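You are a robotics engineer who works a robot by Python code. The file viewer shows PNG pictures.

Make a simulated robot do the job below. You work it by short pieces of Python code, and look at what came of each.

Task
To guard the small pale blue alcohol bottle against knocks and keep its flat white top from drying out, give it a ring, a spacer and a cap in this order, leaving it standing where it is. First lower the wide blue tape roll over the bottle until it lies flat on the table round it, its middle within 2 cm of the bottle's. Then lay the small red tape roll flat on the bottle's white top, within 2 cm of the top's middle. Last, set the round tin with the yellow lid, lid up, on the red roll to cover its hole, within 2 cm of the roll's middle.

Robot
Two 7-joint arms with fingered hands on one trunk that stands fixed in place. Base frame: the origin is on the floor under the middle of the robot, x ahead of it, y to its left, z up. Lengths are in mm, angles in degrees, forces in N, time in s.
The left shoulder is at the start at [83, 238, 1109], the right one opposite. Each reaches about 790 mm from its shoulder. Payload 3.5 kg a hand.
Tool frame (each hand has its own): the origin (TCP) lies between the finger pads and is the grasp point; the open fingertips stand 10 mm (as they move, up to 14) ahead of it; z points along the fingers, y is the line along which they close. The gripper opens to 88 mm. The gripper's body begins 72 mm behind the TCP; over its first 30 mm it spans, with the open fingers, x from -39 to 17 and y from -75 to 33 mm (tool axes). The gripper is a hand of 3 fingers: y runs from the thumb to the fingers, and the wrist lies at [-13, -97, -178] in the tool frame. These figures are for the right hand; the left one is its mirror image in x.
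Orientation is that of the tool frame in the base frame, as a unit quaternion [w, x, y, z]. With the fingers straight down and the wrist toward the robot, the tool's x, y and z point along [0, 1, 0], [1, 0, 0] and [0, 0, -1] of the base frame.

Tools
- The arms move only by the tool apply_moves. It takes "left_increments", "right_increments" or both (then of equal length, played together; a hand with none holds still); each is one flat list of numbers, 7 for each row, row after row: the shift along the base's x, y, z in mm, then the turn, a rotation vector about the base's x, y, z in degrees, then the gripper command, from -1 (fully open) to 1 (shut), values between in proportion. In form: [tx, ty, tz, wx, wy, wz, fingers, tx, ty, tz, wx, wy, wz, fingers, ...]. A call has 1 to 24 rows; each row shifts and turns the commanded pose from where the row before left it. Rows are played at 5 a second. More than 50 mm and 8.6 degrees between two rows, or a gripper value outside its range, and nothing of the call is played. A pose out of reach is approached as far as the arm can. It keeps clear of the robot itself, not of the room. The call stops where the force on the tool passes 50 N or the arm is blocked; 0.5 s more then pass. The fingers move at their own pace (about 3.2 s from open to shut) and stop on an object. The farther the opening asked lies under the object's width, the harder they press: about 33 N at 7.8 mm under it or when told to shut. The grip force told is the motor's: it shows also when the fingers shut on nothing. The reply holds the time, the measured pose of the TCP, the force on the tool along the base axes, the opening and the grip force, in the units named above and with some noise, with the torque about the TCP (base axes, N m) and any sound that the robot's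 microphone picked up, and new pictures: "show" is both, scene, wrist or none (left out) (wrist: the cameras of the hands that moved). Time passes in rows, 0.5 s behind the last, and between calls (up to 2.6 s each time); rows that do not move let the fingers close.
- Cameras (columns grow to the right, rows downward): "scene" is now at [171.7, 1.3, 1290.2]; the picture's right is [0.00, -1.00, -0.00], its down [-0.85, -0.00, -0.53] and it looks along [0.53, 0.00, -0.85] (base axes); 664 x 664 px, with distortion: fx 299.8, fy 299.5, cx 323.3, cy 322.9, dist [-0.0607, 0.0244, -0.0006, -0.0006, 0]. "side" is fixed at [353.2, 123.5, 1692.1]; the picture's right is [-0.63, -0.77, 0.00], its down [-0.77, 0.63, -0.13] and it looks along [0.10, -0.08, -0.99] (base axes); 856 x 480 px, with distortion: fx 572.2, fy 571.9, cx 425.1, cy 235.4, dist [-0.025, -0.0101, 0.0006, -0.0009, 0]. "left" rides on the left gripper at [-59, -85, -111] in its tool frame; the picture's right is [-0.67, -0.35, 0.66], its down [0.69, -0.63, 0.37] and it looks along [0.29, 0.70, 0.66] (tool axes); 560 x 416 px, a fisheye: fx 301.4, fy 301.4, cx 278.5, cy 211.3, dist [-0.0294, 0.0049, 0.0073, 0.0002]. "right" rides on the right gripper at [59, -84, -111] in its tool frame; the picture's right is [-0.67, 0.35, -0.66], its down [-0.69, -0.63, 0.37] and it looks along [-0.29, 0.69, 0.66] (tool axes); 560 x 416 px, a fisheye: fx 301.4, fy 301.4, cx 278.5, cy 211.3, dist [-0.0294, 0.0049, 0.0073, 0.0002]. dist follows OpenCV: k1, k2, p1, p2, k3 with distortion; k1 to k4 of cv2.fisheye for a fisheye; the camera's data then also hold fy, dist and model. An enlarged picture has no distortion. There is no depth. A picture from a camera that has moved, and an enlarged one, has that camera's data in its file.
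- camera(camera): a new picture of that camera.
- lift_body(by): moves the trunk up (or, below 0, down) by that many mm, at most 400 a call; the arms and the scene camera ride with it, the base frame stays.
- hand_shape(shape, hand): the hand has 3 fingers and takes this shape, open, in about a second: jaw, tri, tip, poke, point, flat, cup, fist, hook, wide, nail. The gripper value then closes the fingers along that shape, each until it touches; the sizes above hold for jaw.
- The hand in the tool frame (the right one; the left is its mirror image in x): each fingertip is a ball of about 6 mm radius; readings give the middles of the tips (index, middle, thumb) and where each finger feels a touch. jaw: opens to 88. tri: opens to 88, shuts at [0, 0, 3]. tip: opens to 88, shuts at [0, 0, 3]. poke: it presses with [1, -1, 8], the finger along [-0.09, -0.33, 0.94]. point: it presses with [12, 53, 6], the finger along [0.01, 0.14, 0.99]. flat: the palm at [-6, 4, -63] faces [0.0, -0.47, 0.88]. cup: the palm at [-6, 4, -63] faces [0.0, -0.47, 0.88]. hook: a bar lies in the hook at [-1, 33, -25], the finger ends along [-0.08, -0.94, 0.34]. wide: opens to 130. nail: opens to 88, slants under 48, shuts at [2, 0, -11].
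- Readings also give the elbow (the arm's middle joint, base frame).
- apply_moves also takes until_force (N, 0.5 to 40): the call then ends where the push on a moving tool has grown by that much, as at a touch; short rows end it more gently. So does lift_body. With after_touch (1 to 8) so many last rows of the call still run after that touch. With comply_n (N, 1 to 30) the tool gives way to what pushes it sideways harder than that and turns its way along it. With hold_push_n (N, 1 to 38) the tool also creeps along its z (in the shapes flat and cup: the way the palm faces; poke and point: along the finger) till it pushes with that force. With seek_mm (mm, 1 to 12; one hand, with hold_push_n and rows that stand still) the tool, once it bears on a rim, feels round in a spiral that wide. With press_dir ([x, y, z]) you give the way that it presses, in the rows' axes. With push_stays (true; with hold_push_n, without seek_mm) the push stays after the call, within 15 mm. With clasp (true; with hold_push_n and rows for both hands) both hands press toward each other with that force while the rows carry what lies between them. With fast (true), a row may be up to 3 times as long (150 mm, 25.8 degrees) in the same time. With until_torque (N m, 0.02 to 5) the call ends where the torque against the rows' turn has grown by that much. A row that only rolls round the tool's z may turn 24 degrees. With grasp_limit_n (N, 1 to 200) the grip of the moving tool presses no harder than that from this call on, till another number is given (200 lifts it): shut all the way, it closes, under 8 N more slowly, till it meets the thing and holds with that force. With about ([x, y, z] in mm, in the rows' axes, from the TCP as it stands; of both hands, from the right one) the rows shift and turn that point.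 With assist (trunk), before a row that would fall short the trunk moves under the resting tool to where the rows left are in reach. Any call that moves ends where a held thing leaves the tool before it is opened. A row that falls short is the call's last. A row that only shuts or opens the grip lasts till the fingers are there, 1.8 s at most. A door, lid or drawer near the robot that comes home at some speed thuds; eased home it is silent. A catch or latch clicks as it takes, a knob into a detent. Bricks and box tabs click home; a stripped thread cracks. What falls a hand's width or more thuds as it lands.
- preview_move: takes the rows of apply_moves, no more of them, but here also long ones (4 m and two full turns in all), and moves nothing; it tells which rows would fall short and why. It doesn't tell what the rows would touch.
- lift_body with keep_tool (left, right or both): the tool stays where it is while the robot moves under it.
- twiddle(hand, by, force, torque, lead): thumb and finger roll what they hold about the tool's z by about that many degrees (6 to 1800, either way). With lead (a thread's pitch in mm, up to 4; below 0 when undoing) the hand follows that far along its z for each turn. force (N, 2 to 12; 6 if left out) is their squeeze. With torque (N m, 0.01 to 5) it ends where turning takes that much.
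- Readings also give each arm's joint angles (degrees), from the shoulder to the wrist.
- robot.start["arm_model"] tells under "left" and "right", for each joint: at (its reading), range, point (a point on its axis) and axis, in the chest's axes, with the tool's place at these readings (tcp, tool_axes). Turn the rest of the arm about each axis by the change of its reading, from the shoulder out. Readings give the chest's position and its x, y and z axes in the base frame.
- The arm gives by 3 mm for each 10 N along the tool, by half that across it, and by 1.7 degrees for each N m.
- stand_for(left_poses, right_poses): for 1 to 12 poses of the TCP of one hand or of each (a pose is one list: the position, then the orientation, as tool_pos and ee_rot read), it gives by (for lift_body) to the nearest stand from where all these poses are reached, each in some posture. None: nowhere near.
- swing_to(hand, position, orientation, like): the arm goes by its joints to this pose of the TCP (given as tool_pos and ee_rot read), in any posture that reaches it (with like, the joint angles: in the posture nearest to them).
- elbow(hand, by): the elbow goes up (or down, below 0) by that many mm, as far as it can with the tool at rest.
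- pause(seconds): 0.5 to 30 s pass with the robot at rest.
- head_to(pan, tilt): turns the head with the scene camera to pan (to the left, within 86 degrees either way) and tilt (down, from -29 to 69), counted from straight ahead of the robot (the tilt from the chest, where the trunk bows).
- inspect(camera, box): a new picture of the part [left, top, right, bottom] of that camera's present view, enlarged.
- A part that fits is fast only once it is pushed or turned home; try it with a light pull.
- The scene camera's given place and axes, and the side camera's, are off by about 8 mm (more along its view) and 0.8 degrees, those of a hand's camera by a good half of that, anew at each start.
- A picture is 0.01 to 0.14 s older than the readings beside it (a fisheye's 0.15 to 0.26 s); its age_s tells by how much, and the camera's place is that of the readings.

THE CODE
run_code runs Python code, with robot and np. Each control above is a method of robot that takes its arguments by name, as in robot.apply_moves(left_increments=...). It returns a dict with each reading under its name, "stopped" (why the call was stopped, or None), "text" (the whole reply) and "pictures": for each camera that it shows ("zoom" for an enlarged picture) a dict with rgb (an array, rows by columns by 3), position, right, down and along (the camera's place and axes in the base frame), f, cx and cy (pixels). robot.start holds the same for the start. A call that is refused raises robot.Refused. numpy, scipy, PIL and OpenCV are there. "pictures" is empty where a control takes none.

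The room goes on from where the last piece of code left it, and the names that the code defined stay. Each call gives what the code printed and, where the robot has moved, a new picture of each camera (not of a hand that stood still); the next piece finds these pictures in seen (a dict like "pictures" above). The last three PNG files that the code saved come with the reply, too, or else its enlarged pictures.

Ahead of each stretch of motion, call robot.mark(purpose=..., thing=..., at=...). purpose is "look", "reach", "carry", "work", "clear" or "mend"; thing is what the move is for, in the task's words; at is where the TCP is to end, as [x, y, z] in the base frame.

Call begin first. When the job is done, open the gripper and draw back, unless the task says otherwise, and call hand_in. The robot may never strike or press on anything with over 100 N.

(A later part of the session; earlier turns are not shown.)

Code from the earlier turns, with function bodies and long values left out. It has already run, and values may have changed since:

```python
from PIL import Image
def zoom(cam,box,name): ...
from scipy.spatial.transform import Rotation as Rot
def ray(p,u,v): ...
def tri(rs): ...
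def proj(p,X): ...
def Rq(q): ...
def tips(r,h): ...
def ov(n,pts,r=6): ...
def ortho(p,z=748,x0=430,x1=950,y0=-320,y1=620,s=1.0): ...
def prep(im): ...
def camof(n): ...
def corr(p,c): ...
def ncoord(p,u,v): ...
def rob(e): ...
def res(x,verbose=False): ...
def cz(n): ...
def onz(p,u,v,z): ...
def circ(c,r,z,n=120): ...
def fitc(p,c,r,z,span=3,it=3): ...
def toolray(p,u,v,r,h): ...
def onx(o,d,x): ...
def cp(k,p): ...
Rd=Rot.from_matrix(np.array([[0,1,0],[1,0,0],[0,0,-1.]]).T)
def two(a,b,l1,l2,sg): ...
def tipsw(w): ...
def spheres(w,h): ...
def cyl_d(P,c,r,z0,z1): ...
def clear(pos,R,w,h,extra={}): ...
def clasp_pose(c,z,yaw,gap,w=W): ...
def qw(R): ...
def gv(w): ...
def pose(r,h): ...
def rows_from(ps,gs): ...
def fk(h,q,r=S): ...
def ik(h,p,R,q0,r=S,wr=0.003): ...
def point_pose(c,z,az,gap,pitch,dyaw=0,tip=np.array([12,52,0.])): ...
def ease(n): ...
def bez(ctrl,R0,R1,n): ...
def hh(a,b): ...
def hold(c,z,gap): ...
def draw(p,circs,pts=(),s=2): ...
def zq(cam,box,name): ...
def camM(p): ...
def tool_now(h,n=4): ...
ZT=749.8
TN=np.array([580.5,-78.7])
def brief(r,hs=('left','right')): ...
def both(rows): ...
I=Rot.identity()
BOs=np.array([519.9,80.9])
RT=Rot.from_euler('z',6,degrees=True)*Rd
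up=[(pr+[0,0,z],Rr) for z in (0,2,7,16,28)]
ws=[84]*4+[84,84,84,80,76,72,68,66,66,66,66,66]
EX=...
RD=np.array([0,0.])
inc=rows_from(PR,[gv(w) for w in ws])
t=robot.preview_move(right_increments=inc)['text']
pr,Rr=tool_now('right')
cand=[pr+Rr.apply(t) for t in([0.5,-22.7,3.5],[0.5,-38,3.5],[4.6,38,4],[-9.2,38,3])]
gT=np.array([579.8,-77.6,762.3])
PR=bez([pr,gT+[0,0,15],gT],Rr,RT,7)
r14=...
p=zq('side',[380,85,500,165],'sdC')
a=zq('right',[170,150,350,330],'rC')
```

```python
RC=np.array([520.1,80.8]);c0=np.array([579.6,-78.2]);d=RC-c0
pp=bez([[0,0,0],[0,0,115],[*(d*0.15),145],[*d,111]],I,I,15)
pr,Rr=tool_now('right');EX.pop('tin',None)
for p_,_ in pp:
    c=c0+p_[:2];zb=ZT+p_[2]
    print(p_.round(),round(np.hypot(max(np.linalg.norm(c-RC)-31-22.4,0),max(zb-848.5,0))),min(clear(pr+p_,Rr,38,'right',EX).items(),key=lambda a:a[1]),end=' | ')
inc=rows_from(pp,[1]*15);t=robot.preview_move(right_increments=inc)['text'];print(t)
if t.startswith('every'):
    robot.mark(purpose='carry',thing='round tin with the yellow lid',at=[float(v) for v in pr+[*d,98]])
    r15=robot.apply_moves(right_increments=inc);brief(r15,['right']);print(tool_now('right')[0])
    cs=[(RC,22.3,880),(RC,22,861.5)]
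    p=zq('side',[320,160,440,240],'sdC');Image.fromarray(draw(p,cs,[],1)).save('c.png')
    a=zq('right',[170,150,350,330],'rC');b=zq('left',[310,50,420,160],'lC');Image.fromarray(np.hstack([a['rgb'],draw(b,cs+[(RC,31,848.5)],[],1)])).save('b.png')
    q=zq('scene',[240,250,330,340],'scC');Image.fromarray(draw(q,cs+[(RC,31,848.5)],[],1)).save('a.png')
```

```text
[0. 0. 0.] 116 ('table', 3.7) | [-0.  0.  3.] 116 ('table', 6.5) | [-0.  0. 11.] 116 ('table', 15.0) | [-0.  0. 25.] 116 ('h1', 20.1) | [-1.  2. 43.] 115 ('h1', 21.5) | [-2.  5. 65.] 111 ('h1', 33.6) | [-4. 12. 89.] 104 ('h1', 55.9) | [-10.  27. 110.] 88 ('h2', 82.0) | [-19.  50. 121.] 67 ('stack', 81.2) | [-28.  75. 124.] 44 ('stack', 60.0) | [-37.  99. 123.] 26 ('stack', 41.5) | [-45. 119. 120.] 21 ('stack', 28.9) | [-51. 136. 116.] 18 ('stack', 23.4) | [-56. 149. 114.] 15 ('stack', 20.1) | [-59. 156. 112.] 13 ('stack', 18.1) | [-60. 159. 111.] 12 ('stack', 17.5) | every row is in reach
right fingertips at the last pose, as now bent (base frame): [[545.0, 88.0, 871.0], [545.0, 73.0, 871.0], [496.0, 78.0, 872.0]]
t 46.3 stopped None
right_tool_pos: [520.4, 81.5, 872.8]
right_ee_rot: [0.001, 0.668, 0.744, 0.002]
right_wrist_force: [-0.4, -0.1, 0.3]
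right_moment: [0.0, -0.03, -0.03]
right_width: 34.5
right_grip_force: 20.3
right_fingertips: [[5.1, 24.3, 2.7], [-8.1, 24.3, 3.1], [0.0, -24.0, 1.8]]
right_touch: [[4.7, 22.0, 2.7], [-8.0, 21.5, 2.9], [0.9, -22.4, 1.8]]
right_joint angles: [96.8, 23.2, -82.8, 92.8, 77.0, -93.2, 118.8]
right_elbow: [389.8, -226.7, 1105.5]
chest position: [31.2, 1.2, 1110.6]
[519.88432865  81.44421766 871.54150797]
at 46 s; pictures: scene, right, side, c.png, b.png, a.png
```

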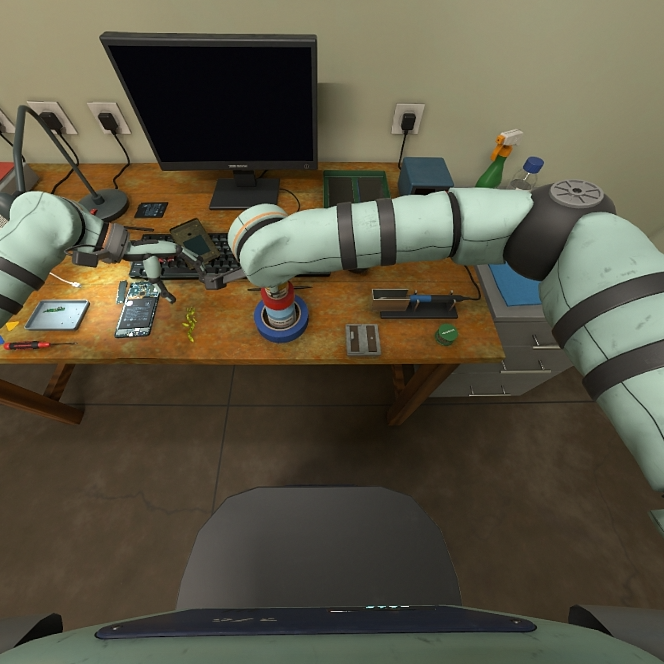

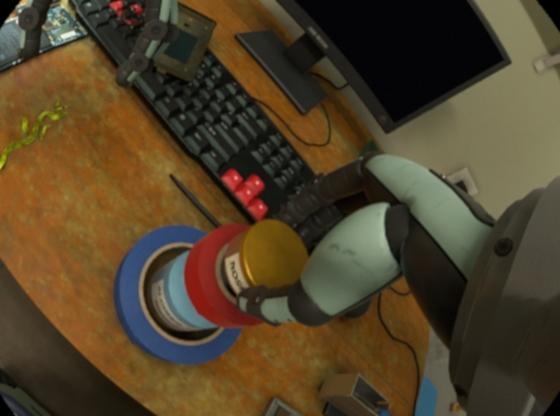

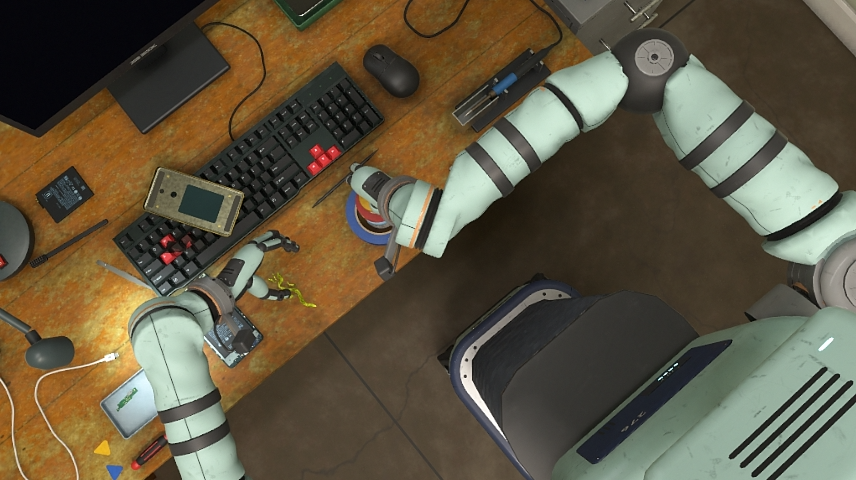

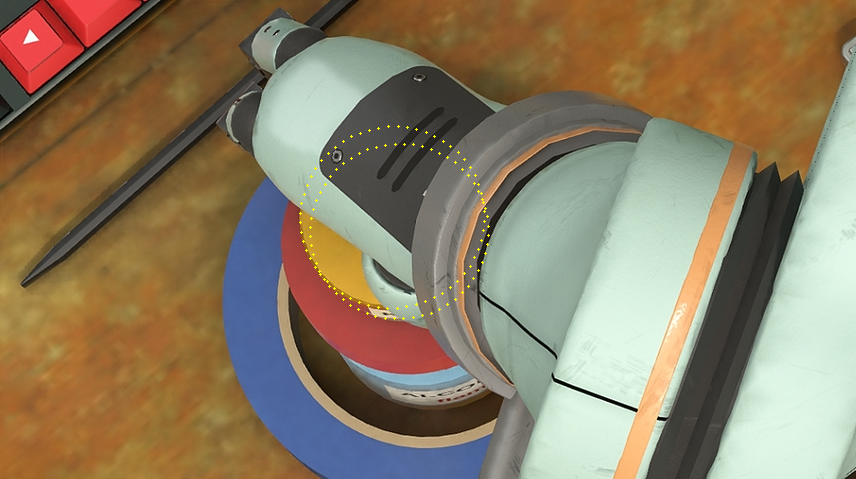

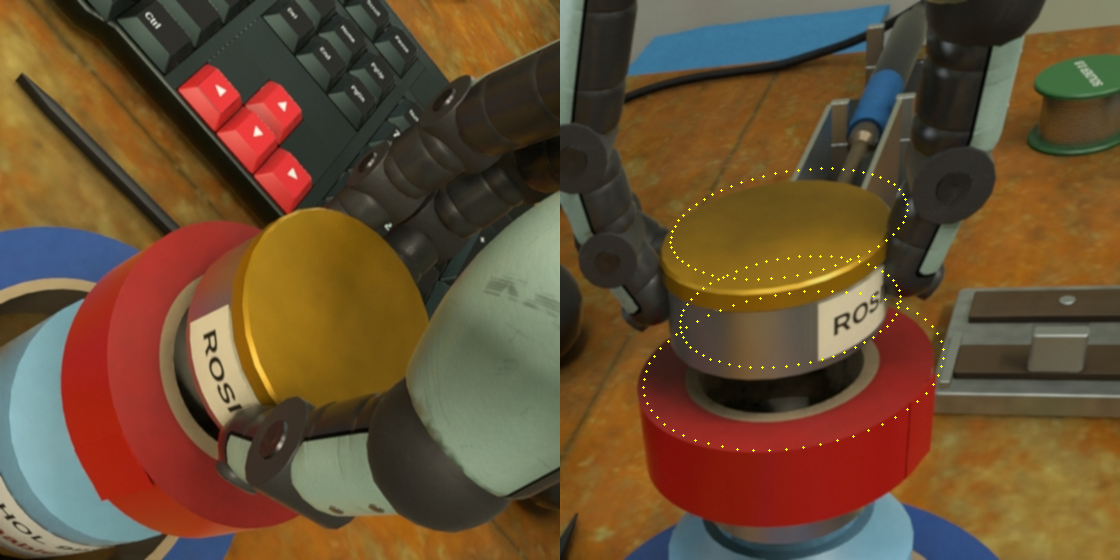

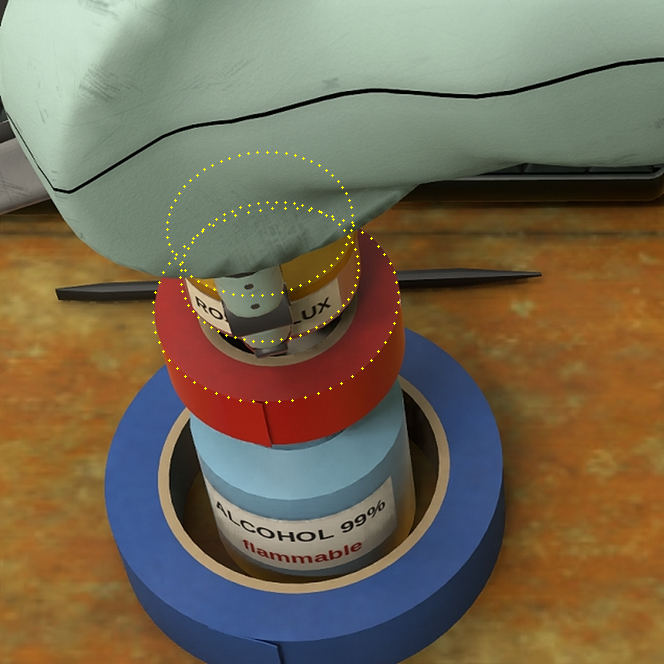

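```python
inc=[float(v) for x,z in ((-.4,3),(-.4,3),(0,2),(0,1.3),(0,1),(0,0.8),(0,0.7),(0,0.7),(0,0.7),(0,0.7)) for v in (x,0,-z,0,0,0,1)]
r16=robot.apply_moves(right_increments=inc,until_force=2);brief(r16,['right']);print(tool_now('right')[0])
cs=[(RC,22.3,867),(RC,22,848.5)]
p=zq('side',[320,160,440,240],'sdC');Image.fromarray(draw(p,cs,[],1)).save('c.png')
a=zq('right',[170,150,350,330],'rC');b=zq('left',[310,50,420,160],'lC');Image.fromarray(np.hstack([a['rgb'],b['rgb']])).save('b.png')
```

```text
t 48.8 stopped stopped in row 10 (right hand): the force on the tool changed by as much as was asked; the commanded pose now lies on the row's line, as far along as the tool got
right_tool_pos: [520.3, 80.8, 863.1]
right_ee_rot: [0.001, 0.668, 0.744, 0.002]
right_wrist_force: [0.1, 0.8, 0.1]
right_moment: [0.04, 0.01, -0.01]
right_width: 34.5
right_grip_force: 20.3
right_fingertips: [[5.1, 24.3, 2.7], [-8.1, 24.3, 3.1], [0.0, -24.0, 1.8]]
right_touch: [[4.8, 20.7, 3.6], [-8.4, 20.8, 3.7], [0.3, -21.4, 2.2]]
right_joint angles: [95.6, 22.6, -83.4, 92.3, 75.4, -92.5, 118.8]
right_elbow: [388.1, -226.1, 1100.2]
chest position: [31.1, 1.2, 1110.6]
stopped in row 10 (right hand): the force on the tool changed by as much as was asked; the commanded pose now lies on the row's line, as far along as the tool got
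[518.92103344  81.85818048 860.90487919]
at 49 s; pictures: scene, right, side, c.png, b.png
```

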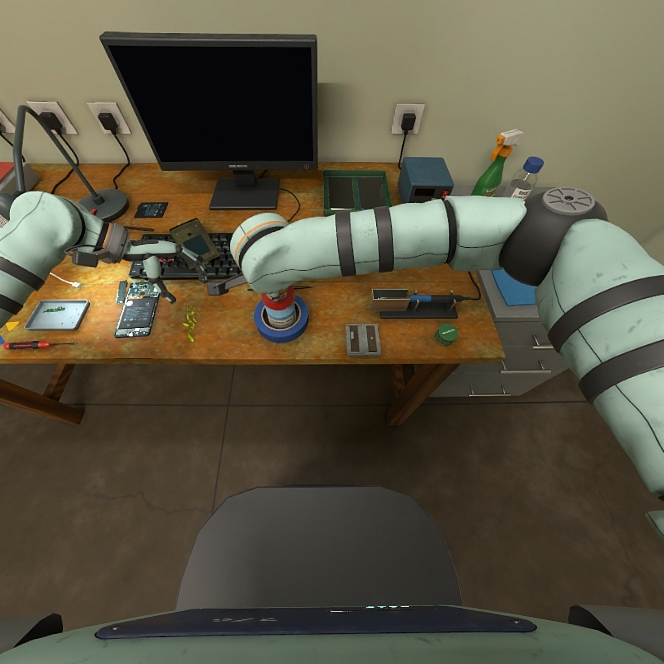

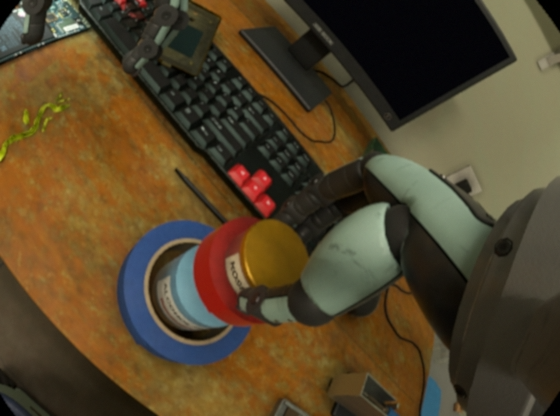

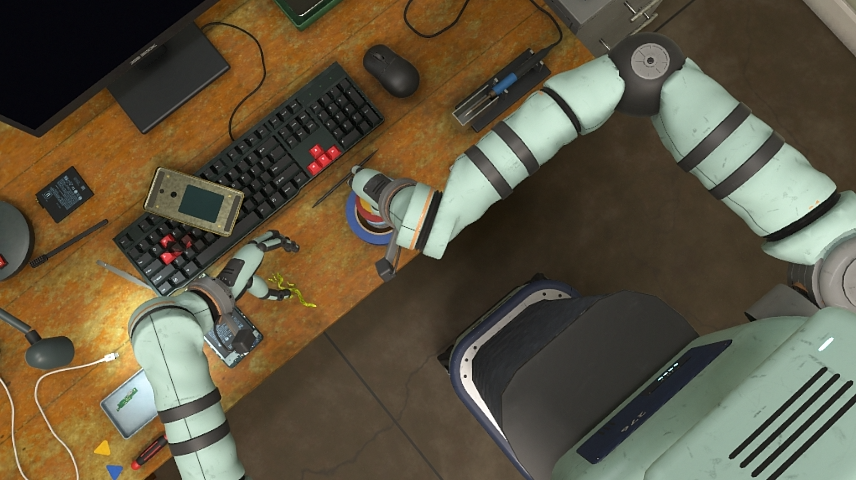

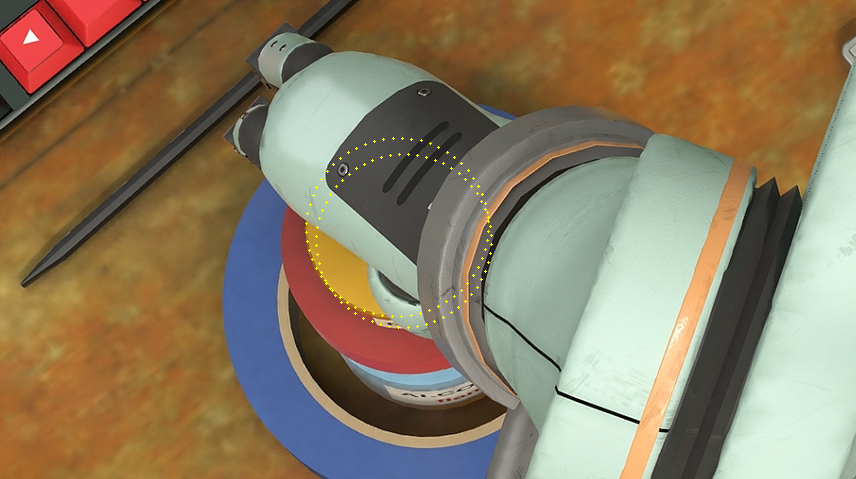

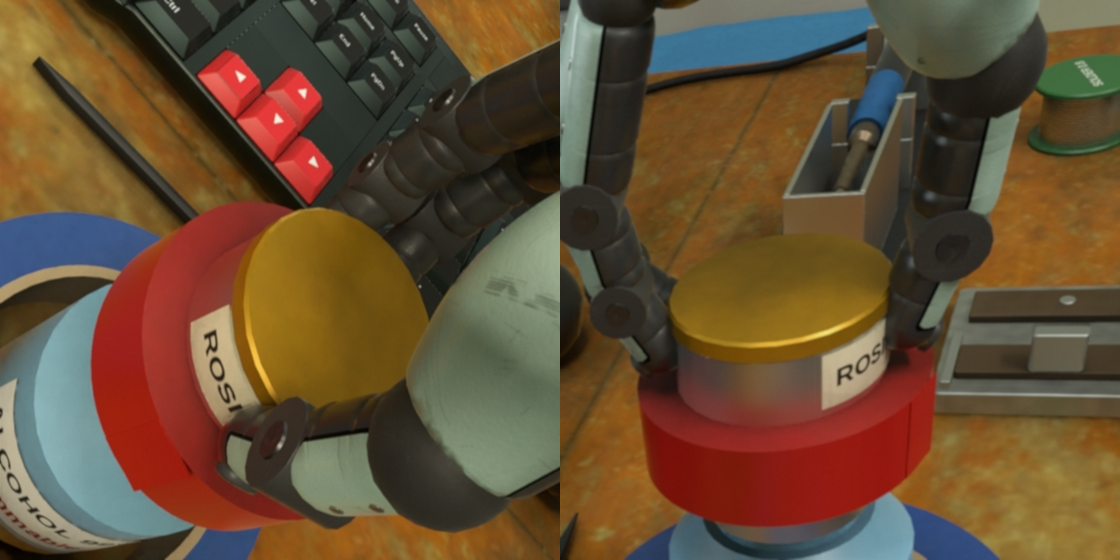

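```python
pr,Rr=tool_now('right');end=np.array([470,-90,965.])
up=[(pr+[0,0,z],Rr) for z in (0,1,2.5,5,10,18,30)]
PR=up+bez([up[-1][0],up[-1][0]+[0,0,70],end],Rr,Rr,10)[2:]
inc=rows_from(PR,[-1]*len(PR));t=robot.preview_move(right_increments=inc)['text'];print(t)
if t.startswith('every'):
    robot.mark(purpose='clear',thing='round tin with the yellow lid',at=[float(v) for v in end])
    r17=robot.apply_moves(right_increments=[0,0,0,0,0,0,gv(53)]);brief(r17,['right'])
    if 'right_touch' not in r17:
        r17=robot.apply_moves(right_increments=inc);brief(r17,['right'])
    p=zq('side',[320,160,440,250],'sdC');Image.fromarray(p['rgb']).save('c.png')
    q=zq('scene',[235,255,330,350],'scC');Image.fromarray(q['rgb']).save('a.png')
    b=zq('left',[290,70,440,240],'lC');Image.fromarray(b['rgb']).save('b.png')
    print('tin',fitc(p,RC,22.3,867),fitc(q,RC,22.3,867),'red',fitc(p,RC,31,848.5,1.2),fitc(q,RC,31,848.5,1.2),'blue',fitc(p,[517.8,82.1],55.8,776))
```

```text
every row is in reach
right fingertips at the last pose, as now bent (base frame): [[494.0, -84.0, 963.0], [495.0, -98.0, 963.0], [446.0, -94.0, 964.0]]
t 50.0 stopped None
right_tool_pos: [520.3, 80.7, 863.1]
right_ee_rot: [0.001, 0.668, 0.744, 0.002]
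right_wrist_force: [-0.5, -0.6, 0.2]
right_mean force: [-0.04, -0.12, 0.09]
right_moment: [0.02, -0.01, -0.03]
right_width: 53.6
right_grip_force: 0.0
right_fingertips: [[4.7, 33.6, 3.3], [-9.9, 32.4, 3.0], [0.4, -34.2, 3.7]]
right_joint angles: [95.6, 22.6, -83.4, 92.3, 75.4, -92.5, 118.8]
right_elbow: [388.1, -226.1, 1100.2]
chest position: [31.1, 1.2, 1110.6]
t 53.4 stopped None
right_tool_pos: [471.3, -90.4, 965.4]
right_ee_rot: [0.001, 0.668, 0.744, 0.003]
right_wrist_force: [-1.5, -0.9, -0.5]
right_moment: [0.02, 0.03, 0.01]
right_width: 82.4
right_grip_force: 0.1
right_fingertips: [[6.1, 48.8, 1.0], [-10.6, 50.6, 3.2], [-0.1, -50.0, 0.6]]
right_joint angles: [98.1, 60.3, -75.7, 128.3, 89.1, -96.7, 117.1]
right_elbow: [337.6, -399.1, 1172.5]
chest position: [30.8, 0.4, 1110.6]
tin (array([520.1,  80.9]), np.float64(44.0), 0.08) (array([520.4,  80.7]), np.float64(44.9), 0.11) red (array([519.7,  80.8]), np.float64(62.0), 0.1) (array([520.4,  80.5]), np.float64(62.1), 0.09) blue (array([517.7,  82.2]), np.float64(111.6), 0.02)
at 53 s; pictures: scene, right, side, c.png, a.png, b.png
```

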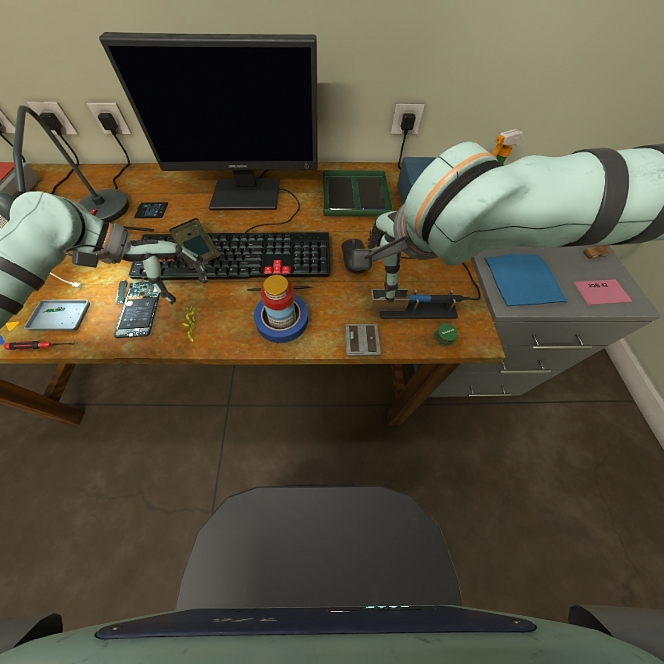

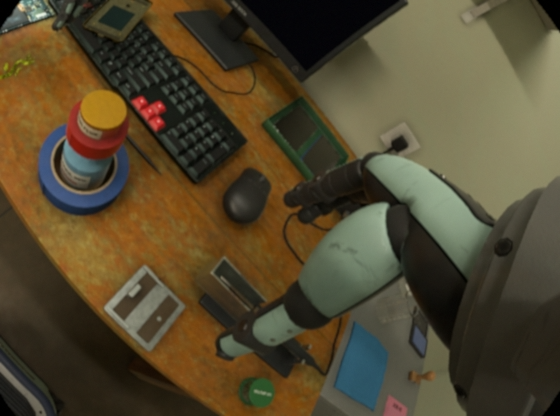

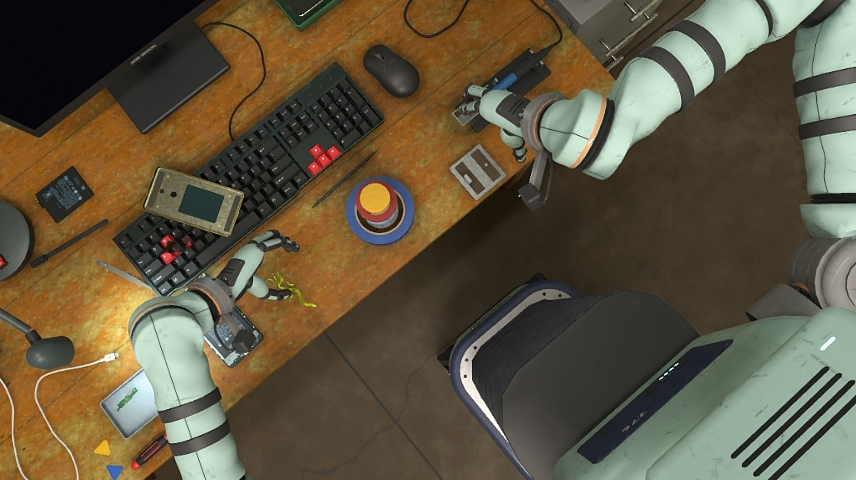

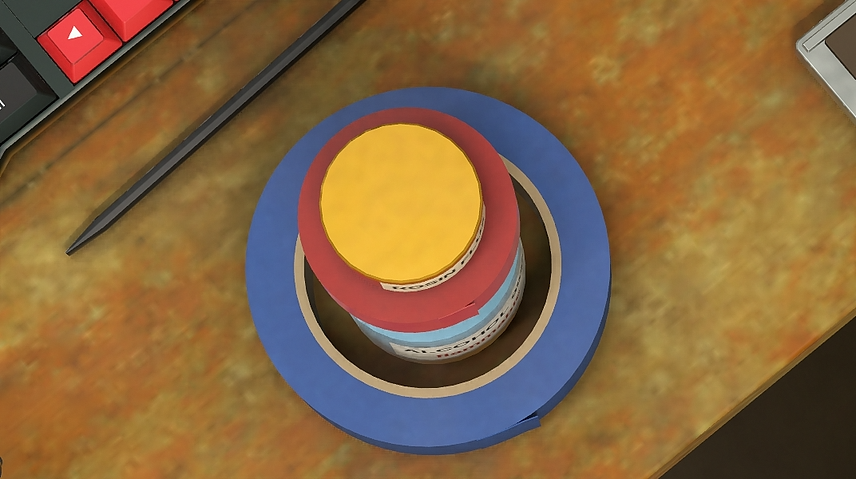

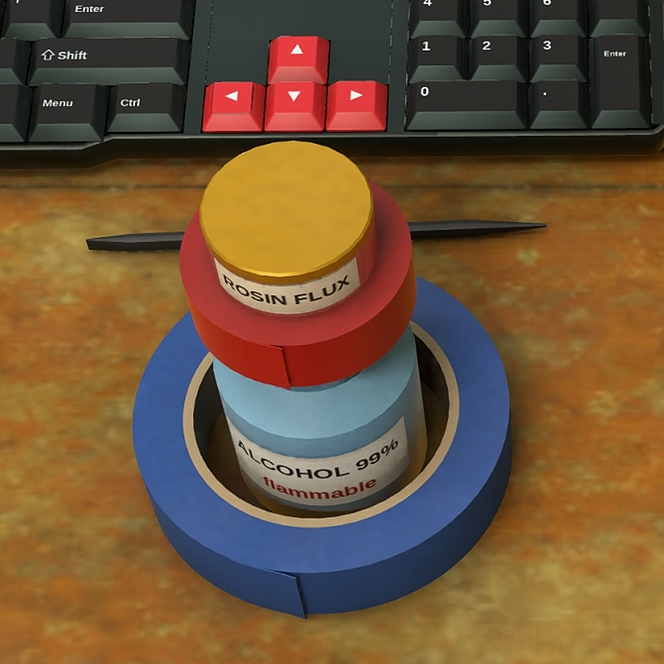

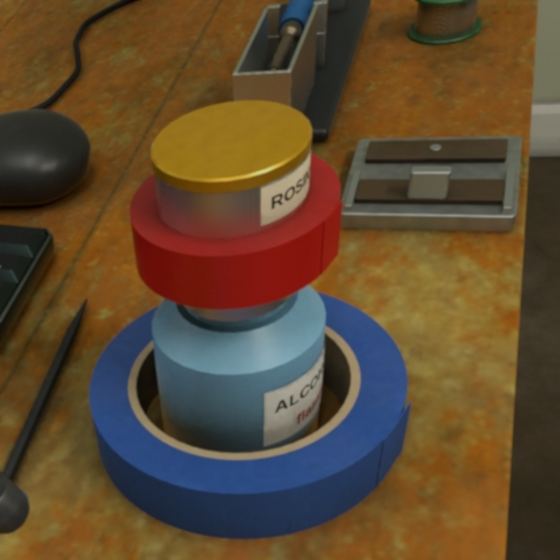

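Request:
hand_in()

```text
Handed in.
```

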